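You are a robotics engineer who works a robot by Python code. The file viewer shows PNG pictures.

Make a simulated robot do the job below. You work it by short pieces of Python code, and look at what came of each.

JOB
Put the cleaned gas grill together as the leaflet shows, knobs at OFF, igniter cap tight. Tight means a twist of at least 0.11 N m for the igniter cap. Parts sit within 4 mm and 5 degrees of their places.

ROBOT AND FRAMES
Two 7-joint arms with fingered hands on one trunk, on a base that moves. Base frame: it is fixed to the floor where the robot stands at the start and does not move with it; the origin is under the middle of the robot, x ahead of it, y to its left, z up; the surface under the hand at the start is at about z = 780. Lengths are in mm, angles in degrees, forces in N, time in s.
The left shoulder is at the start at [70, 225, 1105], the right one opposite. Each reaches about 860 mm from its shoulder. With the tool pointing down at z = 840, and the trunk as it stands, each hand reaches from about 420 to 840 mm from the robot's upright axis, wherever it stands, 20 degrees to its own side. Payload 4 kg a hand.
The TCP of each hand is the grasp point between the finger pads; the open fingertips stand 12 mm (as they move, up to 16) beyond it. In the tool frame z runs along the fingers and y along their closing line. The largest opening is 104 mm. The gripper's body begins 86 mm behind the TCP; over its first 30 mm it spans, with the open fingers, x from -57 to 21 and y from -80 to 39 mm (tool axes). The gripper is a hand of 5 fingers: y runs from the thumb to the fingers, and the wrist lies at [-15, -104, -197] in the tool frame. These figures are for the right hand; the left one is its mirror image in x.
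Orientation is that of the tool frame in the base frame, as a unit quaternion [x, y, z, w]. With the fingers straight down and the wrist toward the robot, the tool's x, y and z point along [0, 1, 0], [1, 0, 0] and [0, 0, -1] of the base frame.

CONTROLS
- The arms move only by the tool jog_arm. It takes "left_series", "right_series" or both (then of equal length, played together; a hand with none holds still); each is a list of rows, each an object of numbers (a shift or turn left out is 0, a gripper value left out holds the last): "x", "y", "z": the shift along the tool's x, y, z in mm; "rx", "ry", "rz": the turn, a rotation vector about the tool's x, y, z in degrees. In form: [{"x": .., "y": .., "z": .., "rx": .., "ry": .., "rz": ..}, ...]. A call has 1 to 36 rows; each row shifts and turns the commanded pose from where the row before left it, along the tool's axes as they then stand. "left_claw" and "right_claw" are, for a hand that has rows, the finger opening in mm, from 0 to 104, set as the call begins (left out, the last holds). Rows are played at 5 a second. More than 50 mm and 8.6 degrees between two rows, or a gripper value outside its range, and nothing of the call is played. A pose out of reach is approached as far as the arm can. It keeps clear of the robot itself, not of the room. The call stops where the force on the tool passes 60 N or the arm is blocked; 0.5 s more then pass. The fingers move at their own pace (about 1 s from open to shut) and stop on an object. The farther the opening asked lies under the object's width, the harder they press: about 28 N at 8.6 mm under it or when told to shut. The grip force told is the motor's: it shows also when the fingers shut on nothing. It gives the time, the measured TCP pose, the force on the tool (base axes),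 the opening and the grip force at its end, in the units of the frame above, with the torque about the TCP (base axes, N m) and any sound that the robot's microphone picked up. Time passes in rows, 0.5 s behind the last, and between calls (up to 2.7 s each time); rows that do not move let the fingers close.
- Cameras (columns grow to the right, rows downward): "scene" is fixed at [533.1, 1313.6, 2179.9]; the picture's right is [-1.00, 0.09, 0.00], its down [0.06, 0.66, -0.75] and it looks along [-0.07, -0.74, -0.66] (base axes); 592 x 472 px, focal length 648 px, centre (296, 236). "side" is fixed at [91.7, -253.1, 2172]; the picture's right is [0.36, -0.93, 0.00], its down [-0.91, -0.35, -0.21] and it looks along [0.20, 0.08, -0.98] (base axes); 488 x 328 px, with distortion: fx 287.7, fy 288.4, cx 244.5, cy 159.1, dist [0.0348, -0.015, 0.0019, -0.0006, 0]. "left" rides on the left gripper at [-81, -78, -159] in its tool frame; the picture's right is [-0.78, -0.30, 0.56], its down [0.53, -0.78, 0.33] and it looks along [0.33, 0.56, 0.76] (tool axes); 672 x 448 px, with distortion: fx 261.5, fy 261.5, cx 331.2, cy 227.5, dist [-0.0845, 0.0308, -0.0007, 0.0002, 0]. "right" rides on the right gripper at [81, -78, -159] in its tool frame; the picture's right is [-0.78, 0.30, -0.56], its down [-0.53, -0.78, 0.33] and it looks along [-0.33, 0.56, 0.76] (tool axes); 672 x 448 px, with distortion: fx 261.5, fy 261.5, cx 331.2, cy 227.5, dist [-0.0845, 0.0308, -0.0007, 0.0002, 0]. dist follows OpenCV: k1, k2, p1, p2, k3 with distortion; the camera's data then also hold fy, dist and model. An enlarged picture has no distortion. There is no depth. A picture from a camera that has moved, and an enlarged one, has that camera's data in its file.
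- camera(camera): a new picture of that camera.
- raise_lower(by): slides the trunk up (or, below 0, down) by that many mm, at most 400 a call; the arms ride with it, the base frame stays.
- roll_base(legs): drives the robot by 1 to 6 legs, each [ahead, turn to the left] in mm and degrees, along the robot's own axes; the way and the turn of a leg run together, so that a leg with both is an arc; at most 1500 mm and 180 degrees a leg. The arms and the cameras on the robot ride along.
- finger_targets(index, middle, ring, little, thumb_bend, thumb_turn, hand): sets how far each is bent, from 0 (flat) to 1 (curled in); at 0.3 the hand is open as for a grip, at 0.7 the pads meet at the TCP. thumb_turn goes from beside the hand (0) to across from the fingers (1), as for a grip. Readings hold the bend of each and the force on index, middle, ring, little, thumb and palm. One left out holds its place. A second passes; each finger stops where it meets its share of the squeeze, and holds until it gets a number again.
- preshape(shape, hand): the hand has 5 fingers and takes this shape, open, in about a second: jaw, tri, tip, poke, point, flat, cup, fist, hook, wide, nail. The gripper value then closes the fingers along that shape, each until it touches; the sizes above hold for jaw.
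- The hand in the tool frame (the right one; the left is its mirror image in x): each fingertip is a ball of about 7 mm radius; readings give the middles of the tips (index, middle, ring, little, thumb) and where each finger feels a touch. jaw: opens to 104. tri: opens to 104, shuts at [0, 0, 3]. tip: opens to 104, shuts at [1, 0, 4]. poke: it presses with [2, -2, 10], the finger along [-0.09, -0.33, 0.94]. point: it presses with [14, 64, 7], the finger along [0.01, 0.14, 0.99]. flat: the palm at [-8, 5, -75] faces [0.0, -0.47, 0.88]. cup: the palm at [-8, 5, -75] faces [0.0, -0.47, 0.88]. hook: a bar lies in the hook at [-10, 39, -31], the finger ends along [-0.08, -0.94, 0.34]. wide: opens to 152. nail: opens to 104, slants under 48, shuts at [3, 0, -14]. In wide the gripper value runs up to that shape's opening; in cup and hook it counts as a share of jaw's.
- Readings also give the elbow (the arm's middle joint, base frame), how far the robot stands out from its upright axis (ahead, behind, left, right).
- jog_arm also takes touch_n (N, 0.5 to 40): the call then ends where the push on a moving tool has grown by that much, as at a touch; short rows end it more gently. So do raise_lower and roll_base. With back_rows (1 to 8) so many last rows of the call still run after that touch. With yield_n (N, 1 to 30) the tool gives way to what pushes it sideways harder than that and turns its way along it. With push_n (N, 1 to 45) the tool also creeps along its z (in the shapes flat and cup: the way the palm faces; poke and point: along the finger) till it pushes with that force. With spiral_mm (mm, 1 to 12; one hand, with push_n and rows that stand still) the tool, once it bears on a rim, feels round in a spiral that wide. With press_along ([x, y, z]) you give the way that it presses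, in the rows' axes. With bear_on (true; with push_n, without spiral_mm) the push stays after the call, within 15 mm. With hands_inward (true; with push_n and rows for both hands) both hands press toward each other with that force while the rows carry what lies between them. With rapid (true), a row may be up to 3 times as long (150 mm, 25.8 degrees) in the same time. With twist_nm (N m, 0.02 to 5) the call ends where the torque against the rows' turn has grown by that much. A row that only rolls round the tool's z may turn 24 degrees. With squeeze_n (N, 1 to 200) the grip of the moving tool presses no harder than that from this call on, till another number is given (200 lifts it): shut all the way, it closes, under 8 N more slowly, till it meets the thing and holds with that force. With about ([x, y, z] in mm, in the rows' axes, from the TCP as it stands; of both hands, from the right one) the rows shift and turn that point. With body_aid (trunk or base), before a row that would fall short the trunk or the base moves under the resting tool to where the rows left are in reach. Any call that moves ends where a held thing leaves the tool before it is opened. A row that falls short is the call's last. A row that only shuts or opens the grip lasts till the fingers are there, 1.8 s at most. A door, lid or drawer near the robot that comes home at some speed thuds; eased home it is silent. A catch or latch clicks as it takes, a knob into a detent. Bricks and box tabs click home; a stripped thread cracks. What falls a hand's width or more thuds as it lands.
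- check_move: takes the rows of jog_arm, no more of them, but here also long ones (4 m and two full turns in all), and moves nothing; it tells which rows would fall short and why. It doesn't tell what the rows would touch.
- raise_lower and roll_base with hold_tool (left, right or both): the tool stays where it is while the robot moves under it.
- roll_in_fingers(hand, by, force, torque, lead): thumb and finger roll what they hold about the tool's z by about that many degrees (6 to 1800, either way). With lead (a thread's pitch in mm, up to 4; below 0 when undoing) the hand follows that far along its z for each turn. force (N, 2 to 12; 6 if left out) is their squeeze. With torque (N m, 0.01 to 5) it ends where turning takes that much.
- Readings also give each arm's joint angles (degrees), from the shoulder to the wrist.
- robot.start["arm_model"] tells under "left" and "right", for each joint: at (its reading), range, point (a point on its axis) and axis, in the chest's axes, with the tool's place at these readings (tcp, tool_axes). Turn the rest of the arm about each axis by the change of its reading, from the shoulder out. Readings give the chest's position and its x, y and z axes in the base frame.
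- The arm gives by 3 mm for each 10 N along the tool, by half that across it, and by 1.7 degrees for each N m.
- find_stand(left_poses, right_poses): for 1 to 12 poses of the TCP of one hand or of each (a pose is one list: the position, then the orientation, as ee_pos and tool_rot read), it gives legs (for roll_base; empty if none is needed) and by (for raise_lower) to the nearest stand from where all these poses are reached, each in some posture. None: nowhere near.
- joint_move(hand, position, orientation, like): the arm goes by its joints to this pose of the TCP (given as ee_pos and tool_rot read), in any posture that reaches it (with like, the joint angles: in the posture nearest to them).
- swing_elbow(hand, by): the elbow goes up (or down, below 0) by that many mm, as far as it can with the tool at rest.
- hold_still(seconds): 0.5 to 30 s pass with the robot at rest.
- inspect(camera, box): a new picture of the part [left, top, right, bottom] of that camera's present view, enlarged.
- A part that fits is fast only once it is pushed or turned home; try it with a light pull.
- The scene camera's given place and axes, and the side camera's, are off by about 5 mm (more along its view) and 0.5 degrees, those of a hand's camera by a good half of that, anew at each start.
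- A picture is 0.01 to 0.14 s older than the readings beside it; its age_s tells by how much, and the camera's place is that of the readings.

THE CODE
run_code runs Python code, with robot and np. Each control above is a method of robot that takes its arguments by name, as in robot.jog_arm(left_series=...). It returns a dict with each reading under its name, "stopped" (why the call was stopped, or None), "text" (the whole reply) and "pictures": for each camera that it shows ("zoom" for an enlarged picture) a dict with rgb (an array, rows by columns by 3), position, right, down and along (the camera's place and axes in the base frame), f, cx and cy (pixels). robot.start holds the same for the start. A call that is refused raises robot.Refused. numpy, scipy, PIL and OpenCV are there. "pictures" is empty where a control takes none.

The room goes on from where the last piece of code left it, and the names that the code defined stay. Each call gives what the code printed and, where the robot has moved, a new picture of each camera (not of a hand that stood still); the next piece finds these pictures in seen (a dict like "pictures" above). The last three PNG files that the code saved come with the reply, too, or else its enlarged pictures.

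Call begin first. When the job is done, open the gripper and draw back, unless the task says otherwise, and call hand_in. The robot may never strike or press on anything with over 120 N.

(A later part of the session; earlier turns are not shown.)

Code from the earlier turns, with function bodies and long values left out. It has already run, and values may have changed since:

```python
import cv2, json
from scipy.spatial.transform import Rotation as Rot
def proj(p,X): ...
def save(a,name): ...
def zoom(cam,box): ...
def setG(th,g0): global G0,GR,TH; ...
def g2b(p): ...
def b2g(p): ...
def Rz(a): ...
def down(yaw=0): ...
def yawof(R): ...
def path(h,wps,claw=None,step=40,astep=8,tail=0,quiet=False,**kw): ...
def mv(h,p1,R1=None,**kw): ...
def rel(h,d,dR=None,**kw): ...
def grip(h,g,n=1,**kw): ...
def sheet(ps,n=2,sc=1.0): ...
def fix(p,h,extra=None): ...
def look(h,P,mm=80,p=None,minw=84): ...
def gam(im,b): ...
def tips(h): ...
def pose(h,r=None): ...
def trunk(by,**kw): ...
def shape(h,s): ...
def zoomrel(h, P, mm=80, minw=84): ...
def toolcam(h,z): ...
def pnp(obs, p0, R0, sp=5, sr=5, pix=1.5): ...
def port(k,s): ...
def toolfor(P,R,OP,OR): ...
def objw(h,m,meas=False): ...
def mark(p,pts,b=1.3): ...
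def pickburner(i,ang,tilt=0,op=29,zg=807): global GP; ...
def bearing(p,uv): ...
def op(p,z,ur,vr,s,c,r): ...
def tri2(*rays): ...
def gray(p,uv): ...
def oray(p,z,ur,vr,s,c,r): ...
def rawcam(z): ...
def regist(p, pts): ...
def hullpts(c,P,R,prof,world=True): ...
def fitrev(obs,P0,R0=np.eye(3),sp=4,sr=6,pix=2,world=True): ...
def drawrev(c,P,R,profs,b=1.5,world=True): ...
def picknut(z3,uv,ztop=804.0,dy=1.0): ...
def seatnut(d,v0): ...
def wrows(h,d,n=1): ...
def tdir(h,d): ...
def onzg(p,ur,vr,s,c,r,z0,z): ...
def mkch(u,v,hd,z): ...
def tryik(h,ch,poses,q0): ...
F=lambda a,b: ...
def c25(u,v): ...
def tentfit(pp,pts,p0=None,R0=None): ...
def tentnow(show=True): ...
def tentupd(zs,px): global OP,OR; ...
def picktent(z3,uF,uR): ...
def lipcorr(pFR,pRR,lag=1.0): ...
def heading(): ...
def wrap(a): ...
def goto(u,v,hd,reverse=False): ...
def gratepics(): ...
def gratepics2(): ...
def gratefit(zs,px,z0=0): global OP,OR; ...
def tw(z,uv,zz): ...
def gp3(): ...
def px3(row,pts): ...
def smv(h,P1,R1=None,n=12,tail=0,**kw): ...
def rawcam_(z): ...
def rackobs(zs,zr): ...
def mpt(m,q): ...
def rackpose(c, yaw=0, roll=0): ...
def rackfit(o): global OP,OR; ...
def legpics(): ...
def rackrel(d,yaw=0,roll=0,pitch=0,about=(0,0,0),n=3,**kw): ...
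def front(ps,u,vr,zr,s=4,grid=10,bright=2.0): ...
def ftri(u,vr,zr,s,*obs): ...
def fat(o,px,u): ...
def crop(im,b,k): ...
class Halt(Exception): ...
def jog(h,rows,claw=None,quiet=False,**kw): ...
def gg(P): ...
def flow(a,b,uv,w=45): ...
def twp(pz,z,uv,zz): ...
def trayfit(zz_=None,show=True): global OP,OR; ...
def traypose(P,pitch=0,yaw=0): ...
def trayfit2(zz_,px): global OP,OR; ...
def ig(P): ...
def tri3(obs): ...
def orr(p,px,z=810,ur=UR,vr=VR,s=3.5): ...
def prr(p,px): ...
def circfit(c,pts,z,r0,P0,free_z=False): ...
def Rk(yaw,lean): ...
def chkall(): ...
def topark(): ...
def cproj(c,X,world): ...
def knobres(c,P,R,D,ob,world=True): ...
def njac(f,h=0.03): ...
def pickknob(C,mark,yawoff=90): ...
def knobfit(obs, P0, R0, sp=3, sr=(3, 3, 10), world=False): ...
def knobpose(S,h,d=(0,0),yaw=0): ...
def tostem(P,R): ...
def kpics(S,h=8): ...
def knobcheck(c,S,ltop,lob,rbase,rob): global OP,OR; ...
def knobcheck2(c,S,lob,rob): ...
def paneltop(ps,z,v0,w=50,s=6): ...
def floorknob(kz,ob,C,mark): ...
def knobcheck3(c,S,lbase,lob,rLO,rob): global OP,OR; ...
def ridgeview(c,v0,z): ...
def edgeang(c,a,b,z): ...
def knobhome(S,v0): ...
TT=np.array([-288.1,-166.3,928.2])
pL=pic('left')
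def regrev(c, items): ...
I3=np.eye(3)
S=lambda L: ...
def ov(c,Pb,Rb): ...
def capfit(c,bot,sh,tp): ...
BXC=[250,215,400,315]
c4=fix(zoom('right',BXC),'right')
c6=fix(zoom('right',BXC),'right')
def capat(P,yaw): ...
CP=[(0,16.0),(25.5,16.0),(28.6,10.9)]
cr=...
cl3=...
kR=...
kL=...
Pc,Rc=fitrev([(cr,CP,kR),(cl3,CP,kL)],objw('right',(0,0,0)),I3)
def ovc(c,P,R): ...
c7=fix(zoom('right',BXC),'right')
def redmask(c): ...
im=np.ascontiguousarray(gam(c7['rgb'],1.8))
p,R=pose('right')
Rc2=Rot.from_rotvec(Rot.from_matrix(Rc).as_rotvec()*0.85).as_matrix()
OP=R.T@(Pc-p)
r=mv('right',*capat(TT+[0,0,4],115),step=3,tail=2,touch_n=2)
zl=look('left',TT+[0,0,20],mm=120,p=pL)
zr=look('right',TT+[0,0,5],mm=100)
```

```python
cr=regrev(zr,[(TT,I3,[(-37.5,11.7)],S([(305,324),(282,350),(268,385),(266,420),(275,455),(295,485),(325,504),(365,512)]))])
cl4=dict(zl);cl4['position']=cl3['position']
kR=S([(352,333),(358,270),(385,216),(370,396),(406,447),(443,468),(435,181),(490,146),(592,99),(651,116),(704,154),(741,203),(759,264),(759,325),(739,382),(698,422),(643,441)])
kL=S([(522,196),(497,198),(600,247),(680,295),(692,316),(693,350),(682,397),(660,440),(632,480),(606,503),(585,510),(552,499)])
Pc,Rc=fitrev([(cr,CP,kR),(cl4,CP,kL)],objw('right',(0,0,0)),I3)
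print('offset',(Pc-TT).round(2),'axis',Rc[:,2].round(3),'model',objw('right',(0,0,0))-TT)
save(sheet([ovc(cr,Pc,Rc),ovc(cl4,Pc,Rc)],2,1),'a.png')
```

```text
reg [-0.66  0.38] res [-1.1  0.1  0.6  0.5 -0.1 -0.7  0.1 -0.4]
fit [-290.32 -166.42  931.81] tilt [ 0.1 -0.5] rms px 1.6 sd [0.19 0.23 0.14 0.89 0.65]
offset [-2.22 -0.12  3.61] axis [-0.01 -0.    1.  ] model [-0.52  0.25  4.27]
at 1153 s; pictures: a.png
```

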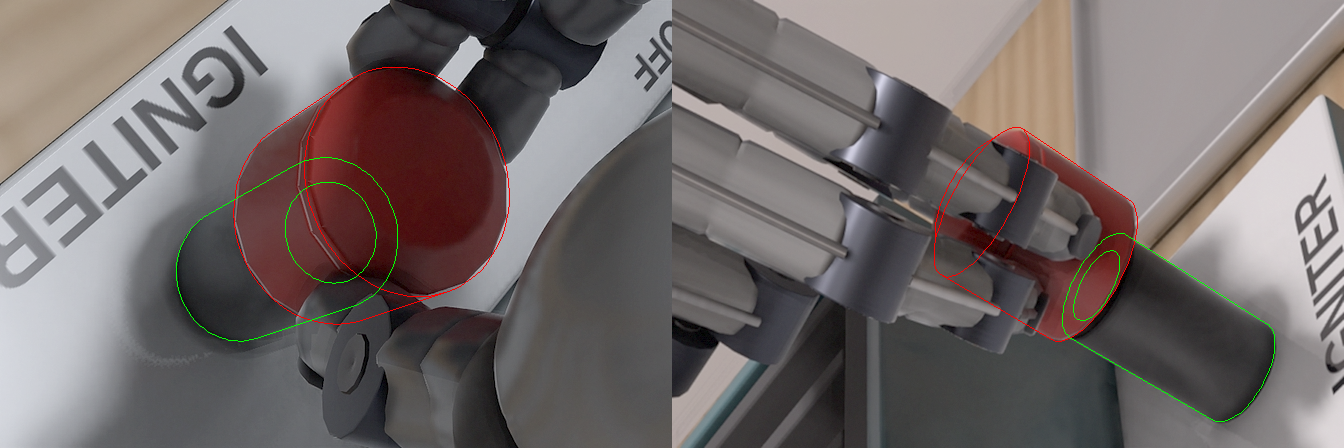

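```python
rel('right',[2.1,0.2,-1.0],tail=2)
zl1=look('left',TT+[0,0,20],mm=120,p=pL);zr1=look('right',TT+[0,0,5],mm=100)
pz0=pose('right')[0]
r=rel('right',[0,0,-16],step=1,tail=1,touch_n=2.0);print(r['stopped'],(pose('right')[0]-pz0).round(1))
zl=look('left',TT+[0,0,20],mm=120,p=pL);zr=look('right',TT+[0,0,5],mm=100)
save(sheet([gam(c['rgb'],1.7) for c in(zr1,zl1,zr,zl)],2,1),'a.png')
```

```text
right: p[-284.9 -165.3  952.3] (d[ 0.  -0.8 -1.2]) yaw 115.1 z[-0.06 -0.03 -1.  ] F[ 0.6  0.1 -0.7] T[0.01 0.02 0.01] gap 23.2 grip 6.5 ff[3.6, 3.1, 0.1, 0.0, 5.6, 0.0] elb[-482. -410. 1126.] j[ 38  51 -44 100  98 -92 -77]  | stops so far: 1
right: p[-285.6 -165.7  946. ] (d[0. 0. 0.]) yaw 115.0 z[-0.06 -0.03 -1.  ] F[ 0.3  0.9 -0.7] T[0.05 0.01 0.01] gap 22.4 grip 7.0 ff[3.8, 3.0, 0.1, 0.0, 5.8, 0.1] elb[-482. -408. 1125.] j[ 37  51 -44 100  98 -92 -78] | STOP: stopped in row 7 (right hand): the force on the tool changed by as much as was asked; the commanded pose now lies on the row's line, as far along as the tool got | stops so far: 1 ; stopped in row 7 (right hand): the force on the tool changed by as much as was asked; the commanded pose now lies on the row's line, as far along as the tool got
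stopped in row 7 (right hand): the force on the tool changed by as much as was asked; the commanded pose now lies on the row's line, as far along as the tool got [-0.7 -0.4 -6.3]
at 1155 s; pictures: scene, right, side, a.png
```

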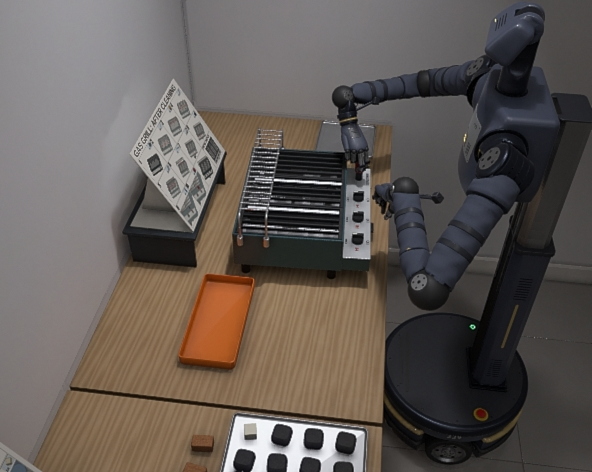

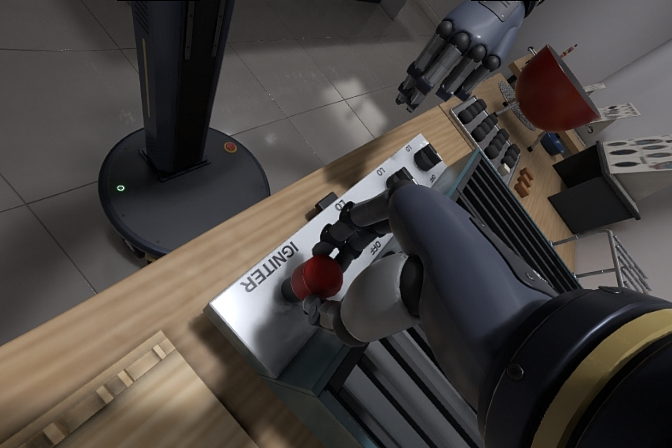

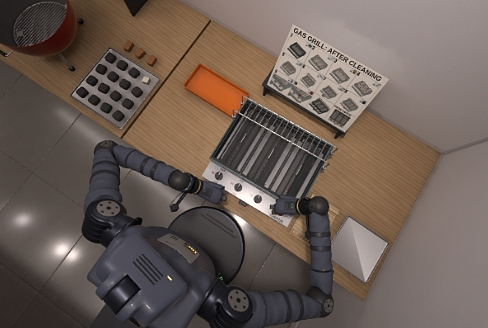

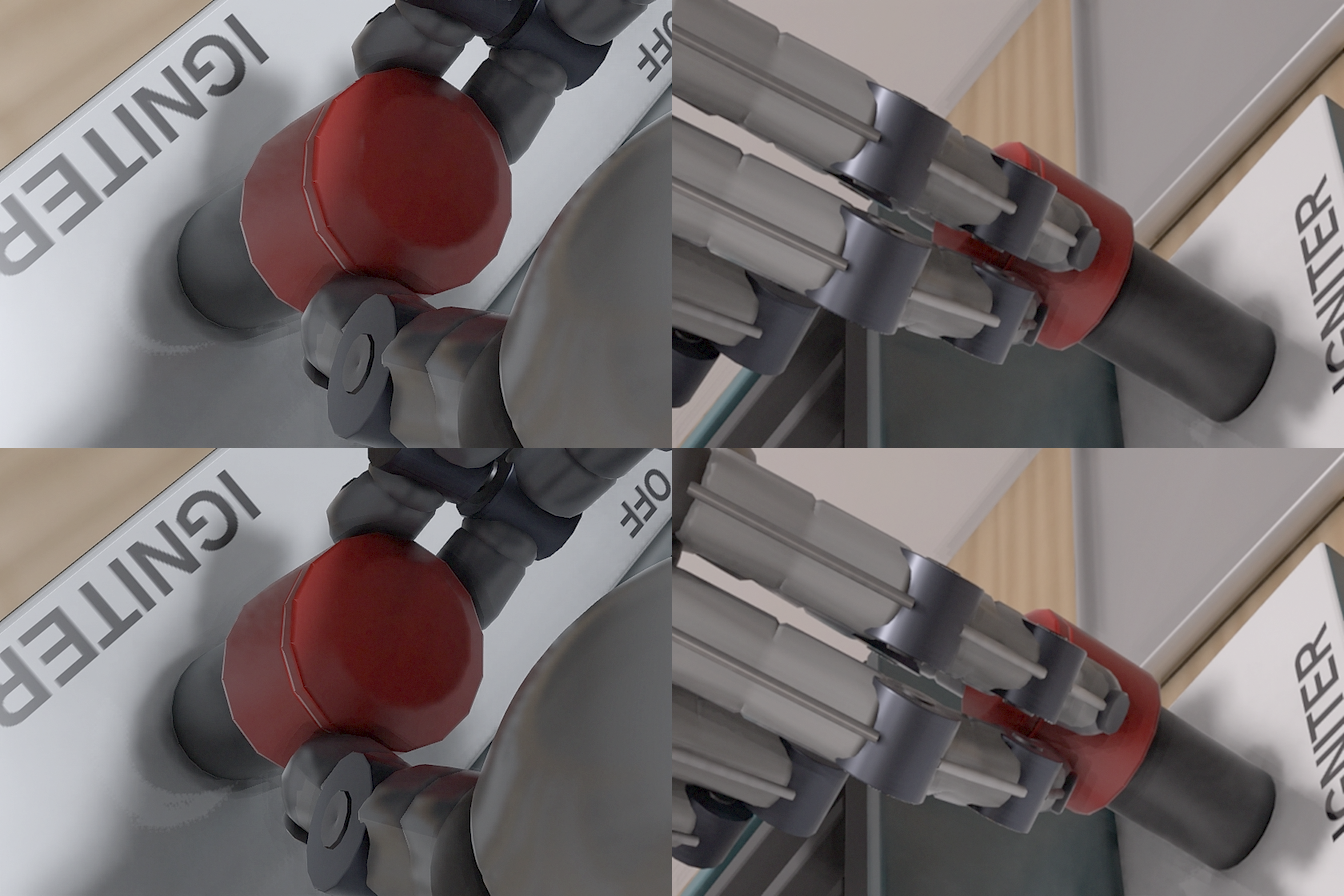

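```python
pz0=pose('right')[0]
r=rel('right',[0,0,-12],step=1,tail=1,touch_n=3.5);print((pose('right')[0]-pz0).round(1))
r=jog('right',[{'x':0}]*4)
zl=look('left',TT+[0,0,20],mm=120,p=pL);zr=look('right',TT+[0,0,5],mm=100)
save(cv2.resize(gam(zr['rgb'],1.8),None,fx=1.5,fy=1.5),'a.png');save(cv2.resize(gam(zl['rgb'],1.8),None,fx=1.5,fy=1.5),'b.png')
```

```text
right: p[-285.  -166.4  945.6] (d[0. 0. 0.]) yaw 115.0 z[-0.06 -0.03 -1.  ] F[0.  0.9 1.6] T[0.06 0.02 0.  ] gap 22.9 grip 9.0 ff[5.5, 2.9, 0.0, 0.0, 7.7, 0.0] elb[-482. -408. 1125.] j[ 37  51 -44 100  97 -92 -78] | STOP: stopped in row 5 (right hand): the force on the tool changed by as much as was asked; the commanded pose now lies on the row's line, as far along as the tool got | stops so far: 1 ; stopped in row 5 (right hand): the force on the tool changed by as much as was asked; the commanded pose now lies on the row's line, as far along as the tool got
[ 0.6 -0.7 -0.4]
right: p[-284.7 -166.5  945.7] (d[ 0.3 -0.1  0.1]) yaw 115.0 z[-0.06 -0.03 -1.  ] F[-2.8  1.5  0.1] T[0.07 0.05 0.01] gap 22.4 grip 9.1 ff[5.5, 4.2, 0.0, 0.1, 6.7, 0.0] elb[-481. -408. 1126.] j[ 37  51 -44  99  98 -92 -78]  | stops so far: 1
at 1158 s; pictures: scene, side, a.png, b.png
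```

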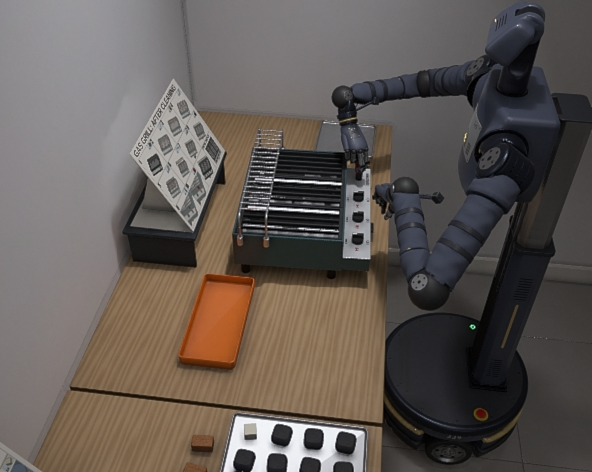

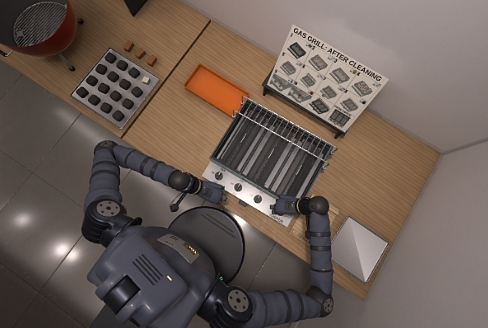

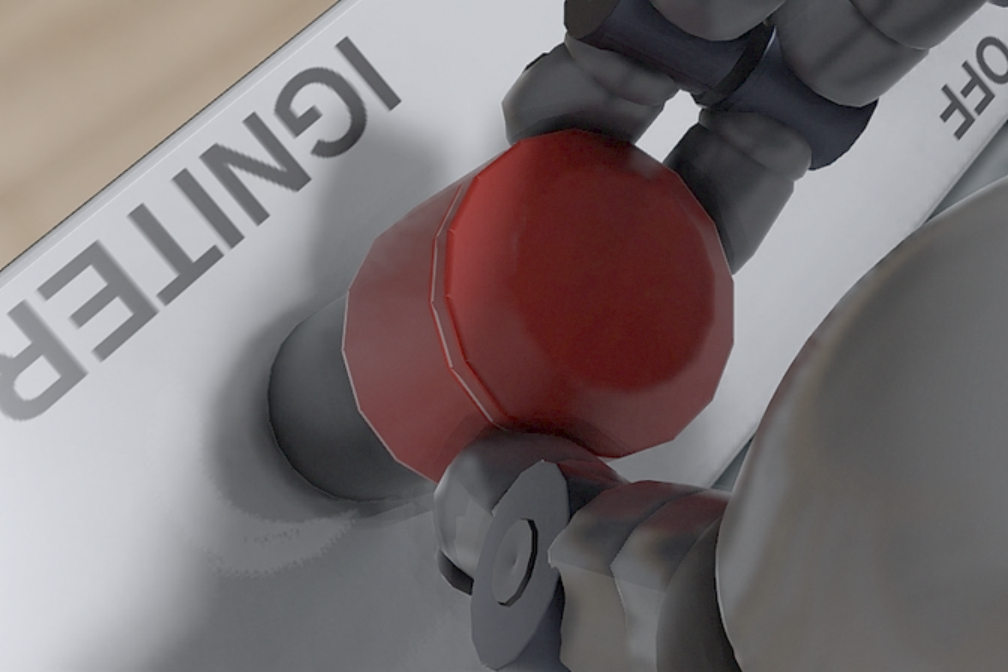

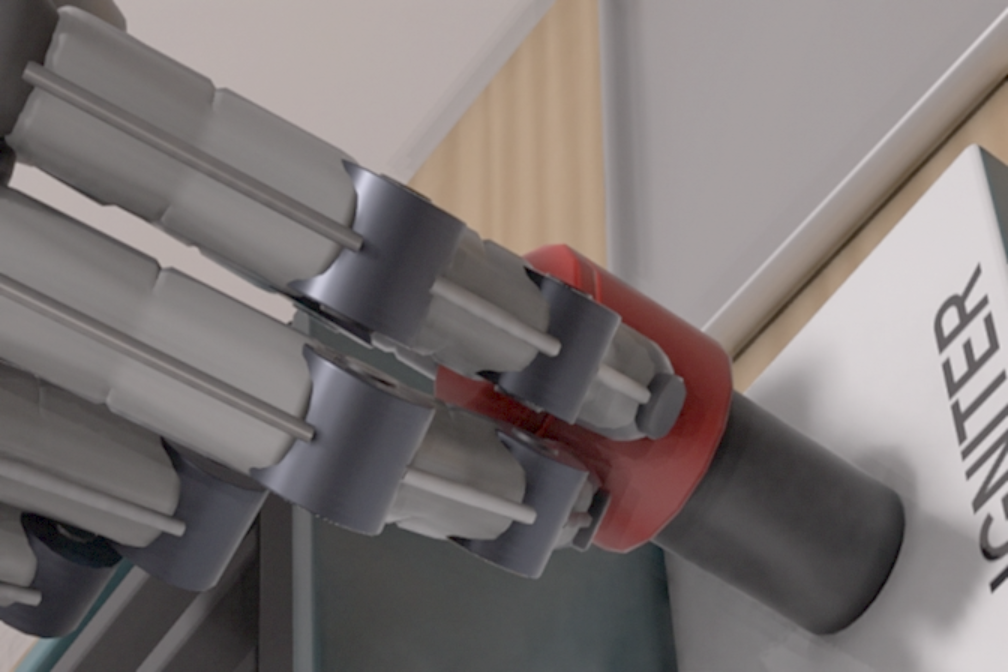

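```python
cr=regrev(zr,[(TT,I3,[(-37.5,11.7)],S([(308,317),(285,342),(271,375),(268,410),(277,445),(297,474),(327,493),(365,501)]))])
cl4=dict(zl);cl4['position']=cl3['position']
kR=S([(342,349),(348,289),(375,238),(359,408),(394,457),(436,482),(425,202),(475,171),(572,128),(630,144),(680,178),(717,226),(734,285),(733,343),(713,399),(674,438),(620,457)])
kL=S([(563,245),(540,247),(640,293),(718,341),(731,362),(732,396),(721,443),(699,487),(672,523),(646,545),(625,553),(596,545)])
Pc,Rc=fitrev([(cr,CP,kR),(cl4,CP,kL)],TT+[0,0,-4],I3)
print('offset',(Pc-TT).round(2),'axis',Rc[:,2].round(3),'model',objw('right',(0,0,0))-TT)
save(sheet([ovc(cr,Pc,Rc),ovc(cl4,Pc,Rc)],2,1),'a.png');tips('right')
```

```text
reg [0.56 1.58] res [-0.4  0.5  0.6 -0.  -0.6 -0.6  0.5  0.3]
fit [-287.95 -165.69  923.47] tilt [ 2.1 -0.4] rms px 1.8 sd [0.19 0.23 0.14 0.87 0.68]
offset [ 0.15  0.61 -4.73] axis [-0.01 -0.04  1.  ] model [ 1.7  -0.99 -3.68]
tips tool [[9.2, 19.1, 3.9], [-10.0, 17.3, 3.5], [-24.9, -4.9, -64.9], [-36.7, -5.5, -69.8], [-0.3, -19.8, 3.8]]
tips world [[-301.4, -153.2, 942.4], [-283.2, -146.7, 941.5], [-256.2, -158.5, 1008.8], [-245.0, -153.9, 1012.9], [-276.3, -184.4, 941.9]]
at 1158 s; pictures: a.png
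```

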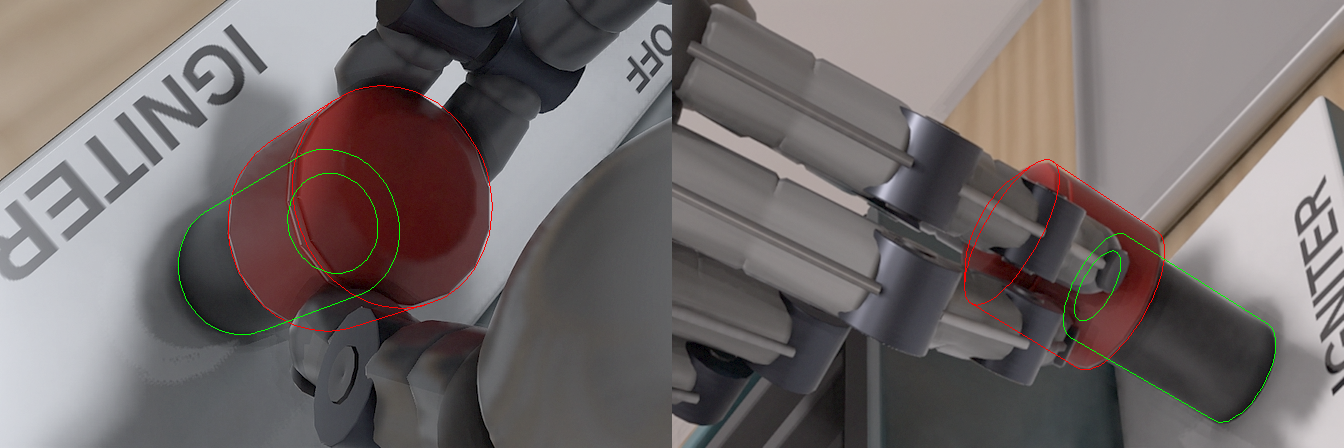

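```python
AX=np.array([-287.6,-166.2,0.])
def arc(deg,st=4,dz=0,ax=None):
    ax=AX if ax is None else ax
    p,R=pose('right');n=int(np.ceil(abs(deg)/st));A=np.array([ax[0],ax[1],p[2]])
    return [(A+Rz(-deg*i/n)@(p-A)+[0,0,dz*i/n],Rz(-deg*i/n)@R) for i in range(1,n+1)]
def capshots(name='a.png'):
    global zl,zr
    zl=look('left',TT+[0,0,20],mm=120,p=pL);zr=look('right',TT+[0,0,5],mm=100)
    save(sheet([gam(zr['rgb'],1.7),gam(zl['rgb'],1.7)],2,1),name)
rel('right',[-0.6,0.5,0],tail=2)
TURN=0
y0=yawof(pose('right')[1])
r=path('right',arc(50,4),tail=2,push_n=2.5,twist_nm=0.12)
TURN+=y0-yawof(pose('right')[1]);print('turned',TURN)
capshots();tips('right')
```

```text
right: p[-285.1 -166.1  945.7] (d[ 0.4 -0.3 -0.1]) yaw 115.0 z[-0.06 -0.03 -1.  ] F[-1.   0.6  0.3] T[ 0.05 -0.01  0.01] gap 23.7 grip 6.5 ff[4.5, 3.5, 0.0, 0.0, 5.6, 0.0] elb[-481. -408. 1126.] j[ 37  51 -44 100  98 -92 -78]  | stops so far: 1
right: p[-286.  -168.2  943.6] (d[0. 0. 0.]) yaw 64.8 z[-0.06  0.03 -1.  ] F[2.4 0.9 2.5] T[ 0.06 -0.04  0.01] gap 25.3 grip 8.8 ff[5.1, 5.4, 0.0, 0.0, 7.8, 0.1] elb[-558. -454. 1157.] j[ 20  65 -35 116  85 -58 -32]  | stops so far: 1
turned 50.218225824230146
tips tool [[9.1, 18.5, 4.1], [-8.1, 17.6, 3.9], [-24.9, -4.9, -64.9], [-36.7, -5.5, -69.8], [0.4, -19.8, 1.3]]
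tips world [[-286.6, -147.5, 940.2], [-271.5, -155.6, 939.2], [-261.6, -185.3, 1006.6], [-250.9, -191.0, 1010.6], [-294.9, -185.9, 942.3]]
at 1162 s; pictures: scene, right, side, a.png
```

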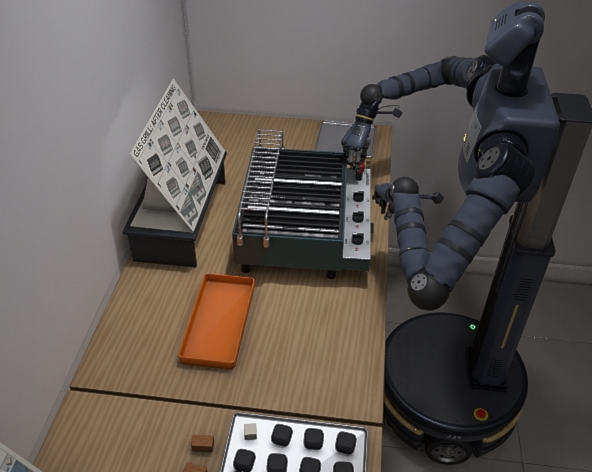

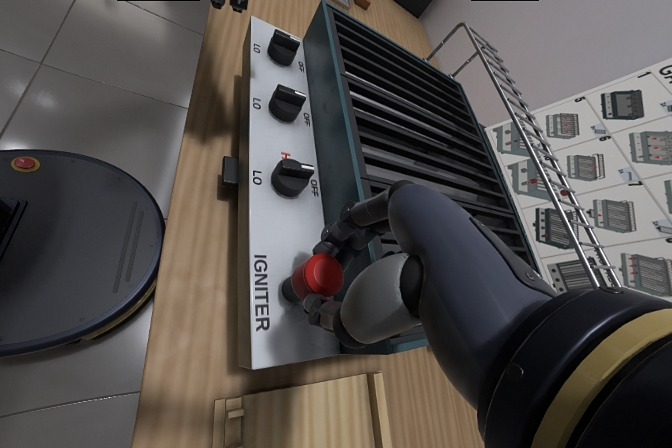

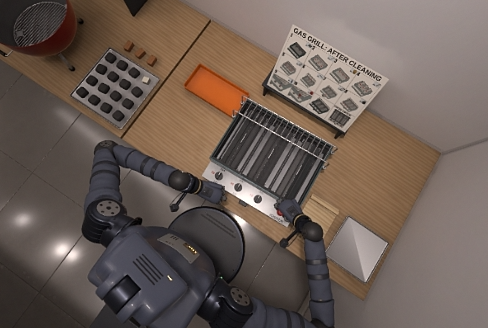

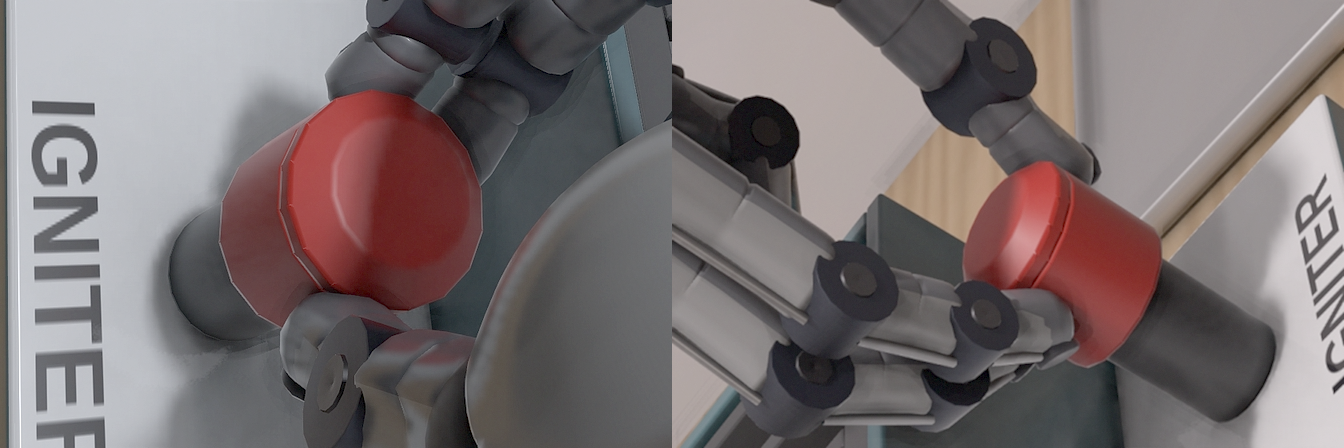

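```python
AX=np.array([-287.3,-166.3,0.])
def gpose(yaw,z): R=down(yaw);return np.array([AX[0],AX[1],z])-R@np.array([0.5,0.5,0]),R
def regrip(z,yaw=120,sq=10):
    grip('right',42,n=3,quiet=True)
    y=yawof(pose('right')[1])
    r=path('right',[gpose(a,z) for a in np.linspace(y,yaw,9)],tail=2,touch_n=5,quiet=True)
    if r['stopped']: raise Halt('touch on the way back')
    r=grip('right',0,n=6,squeeze_n=sq);return r
def stroke(deg=58,st=4,tw=0.12,push=2.0):
    global TURN
    y0=yawof(pose('right')[1])
    kw=dict(push_n=push) if push else {}
    r=path('right',arc(deg,st),tail=2,twist_nm=tw,**kw)
    TURN+=y0-yawof(pose('right')[1]);print('turned',round(TURN,1),'mean F',(np.array(r.get('right_mean force',[0,0,0]))@GR).round(1));return r
regrip(944.5);capshots('b.png')
r=stroke();capshots()
```

```text
right: p[-287.1 -166.8  943.5] (d[-0.6 -0.2 -1.1]) yaw 120.1 z[-0.  0. -1.] F[-0.5  0.2  0.7] T[0.04 0.03 0.02] gap 23.6 grip 10.3 ff[5.7, 4.3, 0.1, 0.0, 9.4, 0.1] elb[-486. -408. 1126.] j[ 36  52 -44 101  98 -92 -84]  | stops so far: 1
right: p[-287.4 -167.6  944. ] (d[0. 0. 0.]) yaw 62.0 z[-0.   -0.01 -1.  ] F[-2.7 -0.8  1.1] T[ 0.03 -0.01  0.03] gap 22.6 grip 9.7 ff[6.1, 4.1, 0.0, 0.0, 10.5, 0.0] elb[-567. -457. 1158.] j[ 17  66 -34 120  78 -55 -26]  | stops so far: 1
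turned 108.3 mean F [-2.  -0.8  1.5]
at 1172 s; pictures: scene, right, side, b.png, a.png
```

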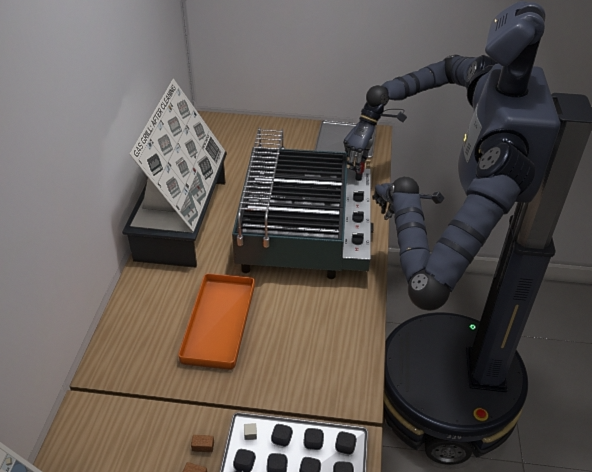

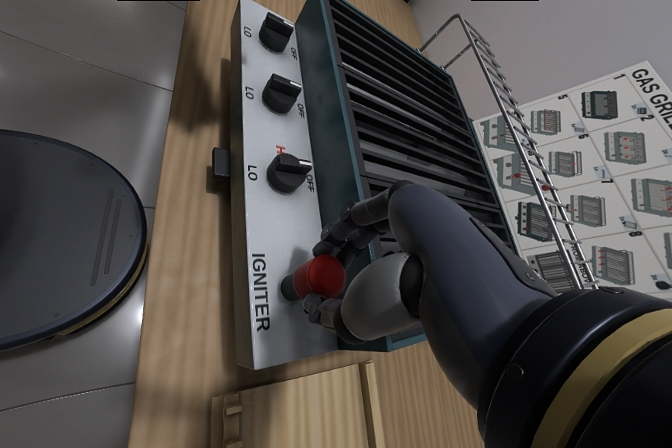

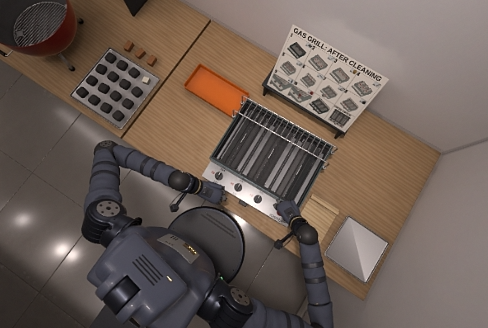

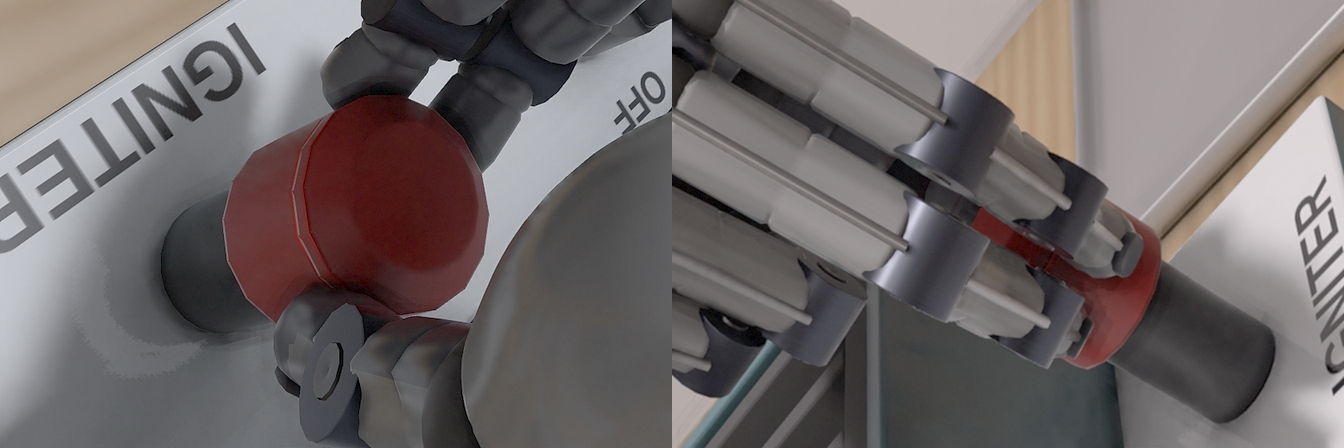

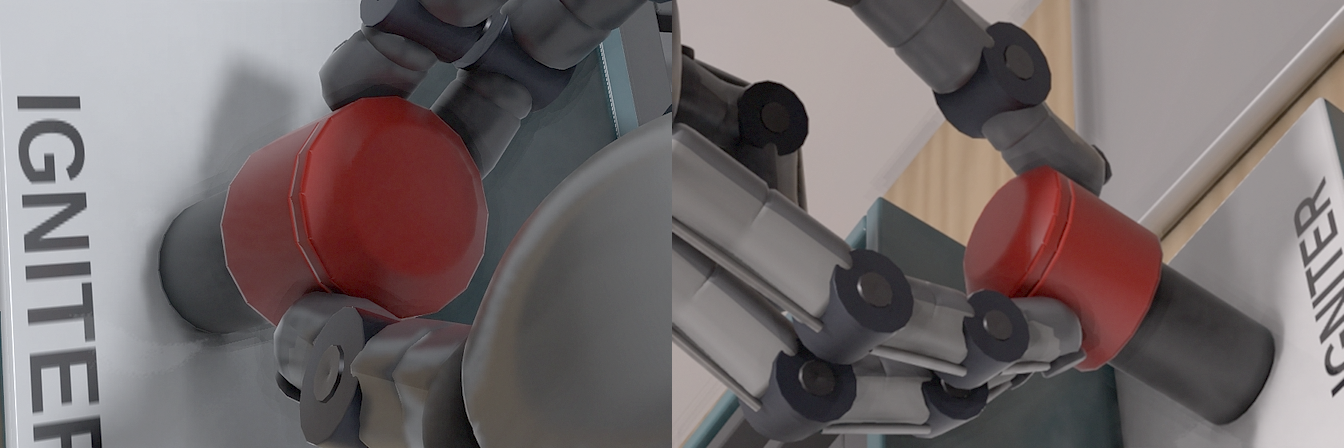

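```python
HIST=[(TURN,zl)]
def capedge(z):
    # distance, along the tube's axis in the picture, from the cap's lower edge to the tube's foot
    c=dict(z);c['position']=cl3['position']
    dirc=(b2g(c['position'])-TT);dirc[2]=0;dirc/=np.linalg.norm(dirc)
    side=np.cross([0,0,1.],dirc);out=[]
    for s in (3,6):
        zs=np.arange(5,-45,-0.05)
        X=TT+dirc*np.sqrt(16**2-s*s)+side*s+np.c_[0*zs,0*zs,zs];uv=proj(c,g2b(X)).astype('f4')
        v=cv2.remap(c['rgb'].astype('f4'),uv[None,:,0],uv[None,:,1],cv2.INTER_LINEAR)[0]
        red=v[:,0]-v[:,1];i=np.where(red>0.5*np.percentile(red[:150],90))[0].max()
        g=v[:,1];j=np.where(g<0.5*(np.median(g[400:500])+np.median(g[-40:])))[0].max()
        out.append((round(zs[i],2),round(zs[j],2)))
    return out
print(capedge(zl))
for k in range(2):
    regrip(944);r=stroke();capshots();HIST.append((TURN,zl));print(capedge(zl))
    if r['stopped']: break
```

```text
[(np.float64(-4.25), np.float64(-36.1)), (np.float64(-4.15), np.float64(-35.95))]
right: p[-286.7 -166.5  943.7] (d[-0.3  0.   0. ]) yaw 120.0 z[ 0.  0. -1.] F[ 0.4 -0.2  0.2] T[-0.02 -0.06  0.03] gap 23.3 grip 9.7 ff[4.3, 4.4, 0.0, 0.0, 9.7, 0.0] elb[-490. -409. 1125.] j[ 36  52 -43 101  97 -91 -84]  | stops so far: 1
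right: p[-286.2 -167.   942.7] (d[0. 0. 0.]) yaw 61.8 z[ 0. -0. -1.] F[-1.8 -3.1  3. ] T[0.   0.07 0.03] gap 22.9 grip 10.2 ff[4.3, 4.0, 0.0, 0.0, 11.6, 0.0] elb[-568. -456. 1157.] j[ 16  66 -34 120  77 -54 -26]  | stops so far: 1
turned 166.6 mean F [-1.3 -3.3  1.4]
[(np.float64(-4.85), np.float64(-36.15)), (np.float64(-4.75), np.float64(-36.3))]
right: p[-286.4 -166.   942.9] (d[ 0.3  0.5 -1. ]) yaw 120.2 z[ 0.  0. -1.] F[-0.3 -0.1 -0.4] T[ 0.03  0.03 -0.02] gap 20.5 grip 6.9 ff[5.0, 2.7, 0.0, 0.0, 7.0, 0.1] elb[-487. -410. 1123.] j[ 36  51 -43 100  97 -92 -84]  | stops so far: 1
right: p[-285.8 -167.9  942.2] (d[0. 0. 0.]) yaw 62.3 z[ 0.  0. -1.] F[ 0.7 -2.8  1.1] T[0. 0. 0.] gap 20.5 grip 9.9 ff[5.6, 3.8, 0.0, 0.0, 11.1, 0.0] elb[-568. -455. 1156.] j[ 16  66 -33 120  78 -55 -27]  | stops so far: 1
turned 224.5 mean F [ 1.6 -2.   1.6]
[(np.float64(-5.3), np.float64(-36.4)), (np.float64(-5.25), np.float64(-36.35))]
at 1192 s; pictures: scene, side, a.png
```

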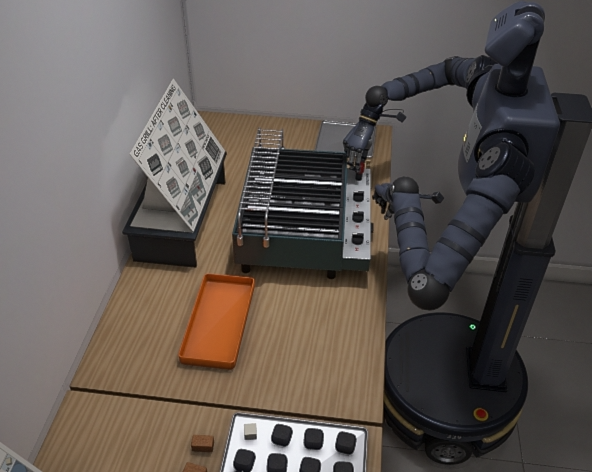

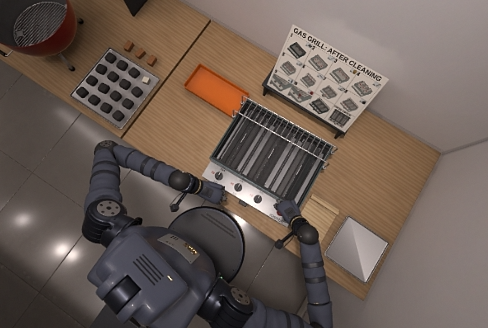

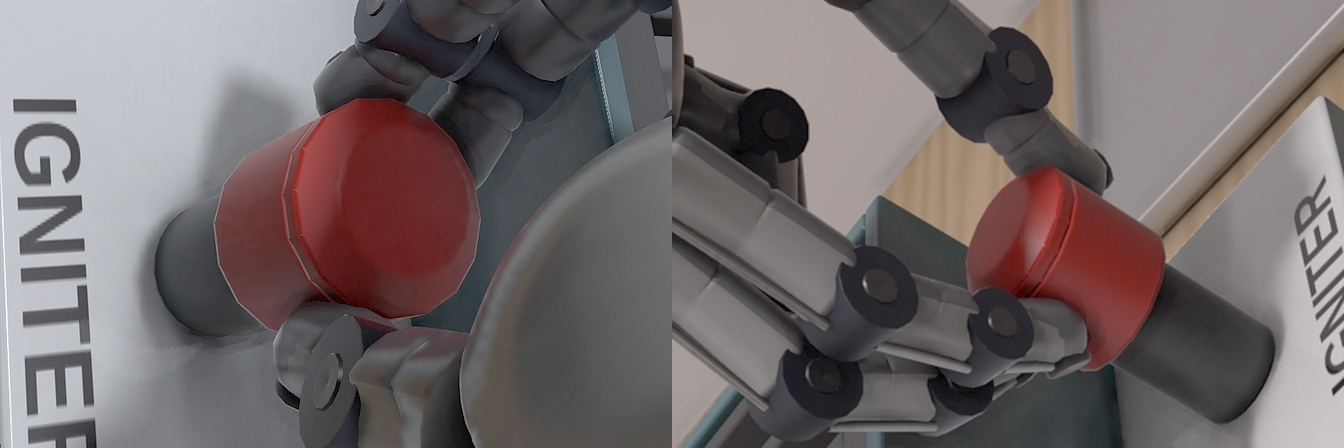

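```python
AX=np.array([-287.2,-165.9,0.])
for k in range(3):
    e=capedge(zl)[0][0]
    regrip(948.5+e);r=stroke(58,3,0.10);capshots();HIST.append((TURN,zl));print(capedge(zl))
    if r['stopped']: break
```

```text
right: p[-286.5 -165.6  943.3] (d[ 0.2  0.5 -0. ]) yaw 119.8 z[ 0.  0. -1.] F[ 1.  -0.4 -0.1] T[-0.01 -0.   -0.01] gap 21.5 grip 9.5 ff[5.0, 2.8, 0.0, 0.0, 9.0, 0.0] elb[-487. -407. 1122.] j[ 35  52 -42 101  97 -91 -83]  | stops so far: 1
right: p[-285.7 -166.9  943.1] (d[0. 0. 0.]) yaw 61.7 z[ 0.   -0.01 -1.  ] F[ 0.6 -2.3  1.2] T[ 0.03 -0.03  0.04] gap 20.5 grip 9.7 ff[6.0, 3.8, 0.0, 0.0, 10.9, 0.0] elb[-571. -454. 1150.] j[ 16  65 -33 120  77 -56 -26]  | stops so far: 1
turned 282.6 mean F [ 1.  -2.5  1.5]
[(np.float64(-5.4), np.float64(-36.2)), (np.float64(-5.4), np.float64(-36.35))]
right: p[-286.6 -165.4  942.1] (d[ 0.1  0.7 -1.2]) yaw 120.0 z[ 0.    0.01 -1.  ] F[-0.1  0.6  0.1] T[ 0.   -0.01 -0.01] gap 24.5 grip 8.7 ff[5.1, 2.6, 0.1, 0.0, 7.4, 0.1] elb[-491. -407. 1121.] j[ 35  51 -42 101  97 -92 -84]  | stops so far: 1
right: p[-286.  -167.4  941.8] (d[0. 0. 0.]) yaw 62.2 z[ 0.01  0.   -1.  ] F[ 2.  -2.3  2.8] T[ 0.01 -0.05  0.04] gap 21.1 grip 10.0 ff[6.8, 2.9, 0.0, 0.1, 10.4, 0.0] elb[-570. -452. 1149.] j[ 15  65 -32 120  77 -56 -27]  | stops so far: 1
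turned 340.4 mean F [ 2.6 -3.2  2.2]
[(np.float64(-7.1), np.float64(-37.7)), (np.float64(-6.95), np.float64(-37.7))]
right: p[-286.6 -164.7  940.7] (d[-0.   1.5 -1.4]) yaw 120.0 z[-0.  0. -1.] F[-1.5 -0.8 -1.3] T[0.01 0.01 0.  ] gap 22.8 grip 8.5 ff[5.1, 4.1, 0.1, 0.0, 8.3, 0.0] elb[-488. -408. 1120.] j[ 35  51 -42 101  96 -92 -83]  | stops so far: 1
right: p[-284.1 -164.9  939.1] (d[0. 0. 0.]) yaw 61.8 z[ 0.01  0.   -1.  ] F[2.6 0.6 3.6] T[-0.    0.01  0.02] gap 24.0 grip 9.9 ff[6.0, 6.2, 0.0, 0.0, 9.6, 0.1] elb[-570. -454. 1149.] j[ 15  64 -32 120  76 -55 -26]  | stops so far: 1
turned 398.6 mean F [2.6 0.2 1.8]
[(np.float64(-7.0), np.float64(-37.3)), (np.float64(-7.15), np.float64(-37.5))]
at 1227 s; pictures: scene, right, side, a.png
```

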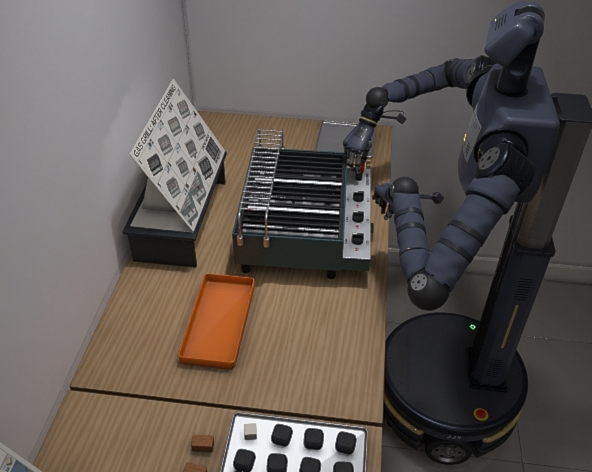

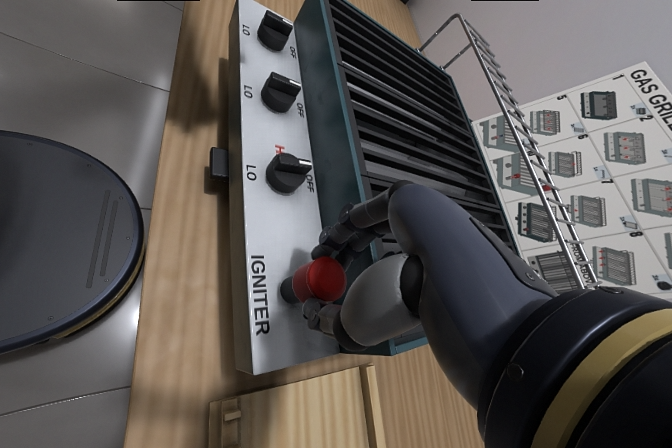

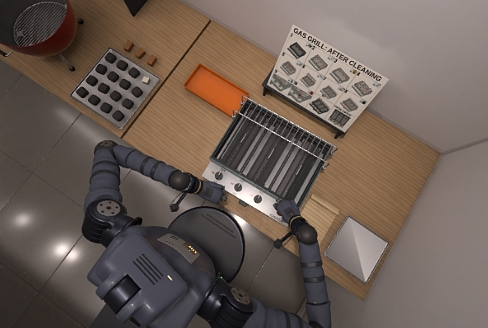

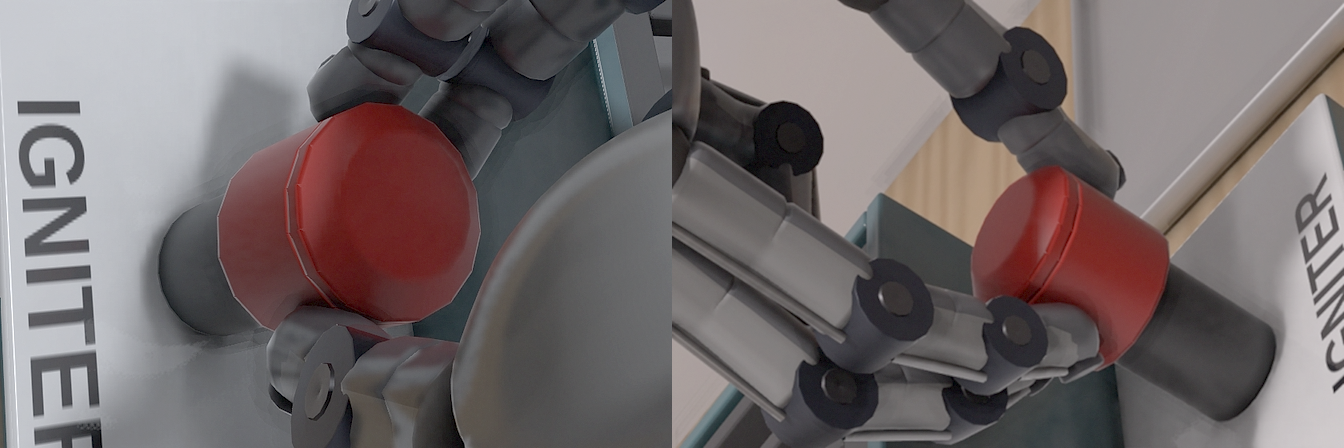

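```python
AX=np.array([-287.4,-166.0,0.])
def gapc(z): return np.mean([a-b for a,b in capedge(z)])
for k in range(4):
    regrip(912.6+gapc(zl));r=stroke(58,3,0.10);capshots();HIST.append((TURN,zl));print('gap',round(gapc(zl),2))
    if r['stopped']: break
```

```text
right: p[-287.  -166.   942.7] (d[-0.6  0.4 -0.8]) yaw 120.0 z[-0.  0. -1.] F[-0.2  0.4  0. ] T[ 0.01  0.01 -0.05] gap 21.3 grip 6.8 ff[4.6, 2.9, 0.1, 0.1, 7.0, 0.0] elb[-488. -407. 1116.] j[ 35  51 -42 100  96 -93 -84]  | stops so far: 1
right: p[-287.7 -165.8  940.6] (d[0. 0. 0.]) yaw 62.2 z[ 0.  0. -1.] F[-0.3  0.5  2.4] T[-0.04  0.    0.02] gap 23.5 grip 9.5 ff[6.4, 4.1, 0.1, 0.0, 10.3, 0.0] elb[-573. -451. 1145.] j[ 14  65 -31 120  77 -56 -27]  | stops so far: 1
turned 456.4 mean F [0.1 0.  1.2]
gap 30.0
right: p[-286.1 -165.7  942.7] (d[ 0.5 -0.3 -0.1]) yaw 120.0 z[ 0.  0. -1.] F[ 0.3 -0.3  0.4] T[-0.02 -0.02  0.  ] gap 24.4 grip 9.5 ff[3.2, 3.0, 0.0, 0.1, 7.4, 0.1] elb[-491. -409. 1116.] j[ 35  51 -41 101  96 -92 -84]  | stops so far: 1
right: p[-284.4 -168.4  940.2] (d[0. 0. 0.]) yaw 62.2 z[ 0.  0. -1.] F[ 1.6 -1.3  0.8] T[-0.05 -0.02  0.04] gap 23.7 grip 9.9 ff[4.5, 3.2, 0.1, 0.1, 9.3, 0.0] elb[-570. -454. 1144.] j[ 15  64 -31 120  77 -57 -27]  | stops so far: 1
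turned 514.3 mean F [ 2.1 -2.1  1.1]
gap 29.58
right: p[-286.9 -165.9  942.1] (d[-0.4  1.1 -0.4]) yaw 119.9 z[ 0. -0. -1.] F[ 2.  -2.4 -0.4] T[ 0.01 -0.01  0.  ] gap 26.5 grip 7.5 ff[2.5, 2.3, 0.0, 0.1, 6.8, 0.0] elb[-493. -407. 1117.] j[ 34  51 -41 101  96 -92 -83]  | stops so far: 1
right: p[-287.6 -166.   940.1] (d[0. 0. 0.]) yaw 61.9 z[ 0. -0. -1.] F[ 3.3 -3.7  2.3] T[0.02 0.   0.03] gap 24.8 grip 10.3 ff[4.4, 2.7, 0.0, 0.0, 9.2, 0.0] elb[-572. -450. 1146.] j[ 14  64 -31 120  76 -56 -26]  | stops so far: 1
turned 572.2 mean F [ 1.7 -3.3  2.1]
gap 29.5
right: p[-286.5 -165.4  942.1] (d[0.  0.7 0.1]) yaw 119.8 z[-0.  0. -1.] F[-0.6  0.6 -0.2] T[ 0.01 -0.01  0.01] gap 22.7 grip 10.0 ff[4.5, 3.3, 0.0, 0.0, 8.3, 0.0] elb[-490. -407. 1115.] j[ 34  51 -41 101  96 -92 -83]  | stops so far: 1
right: p[-286.  -166.   941.3] (d[0. 0. 0.]) yaw 61.5 z[ 0. -0. -1.] F[3.1 0.  2.7] T[ 0.02 -0.03  0.03] gap 24.3 grip 9.3 ff[6.2, 5.8, 0.0, 0.0, 9.5, 0.1] elb[-571. -451. 1144.] j[ 14  64 -30 120  76 -56 -26]  | stops so far: 1
turned 630.5 mean F [ 2.6 -0.6  2.7]
gap 29.05
at 1273 s; pictures: scene, side, a.png
```

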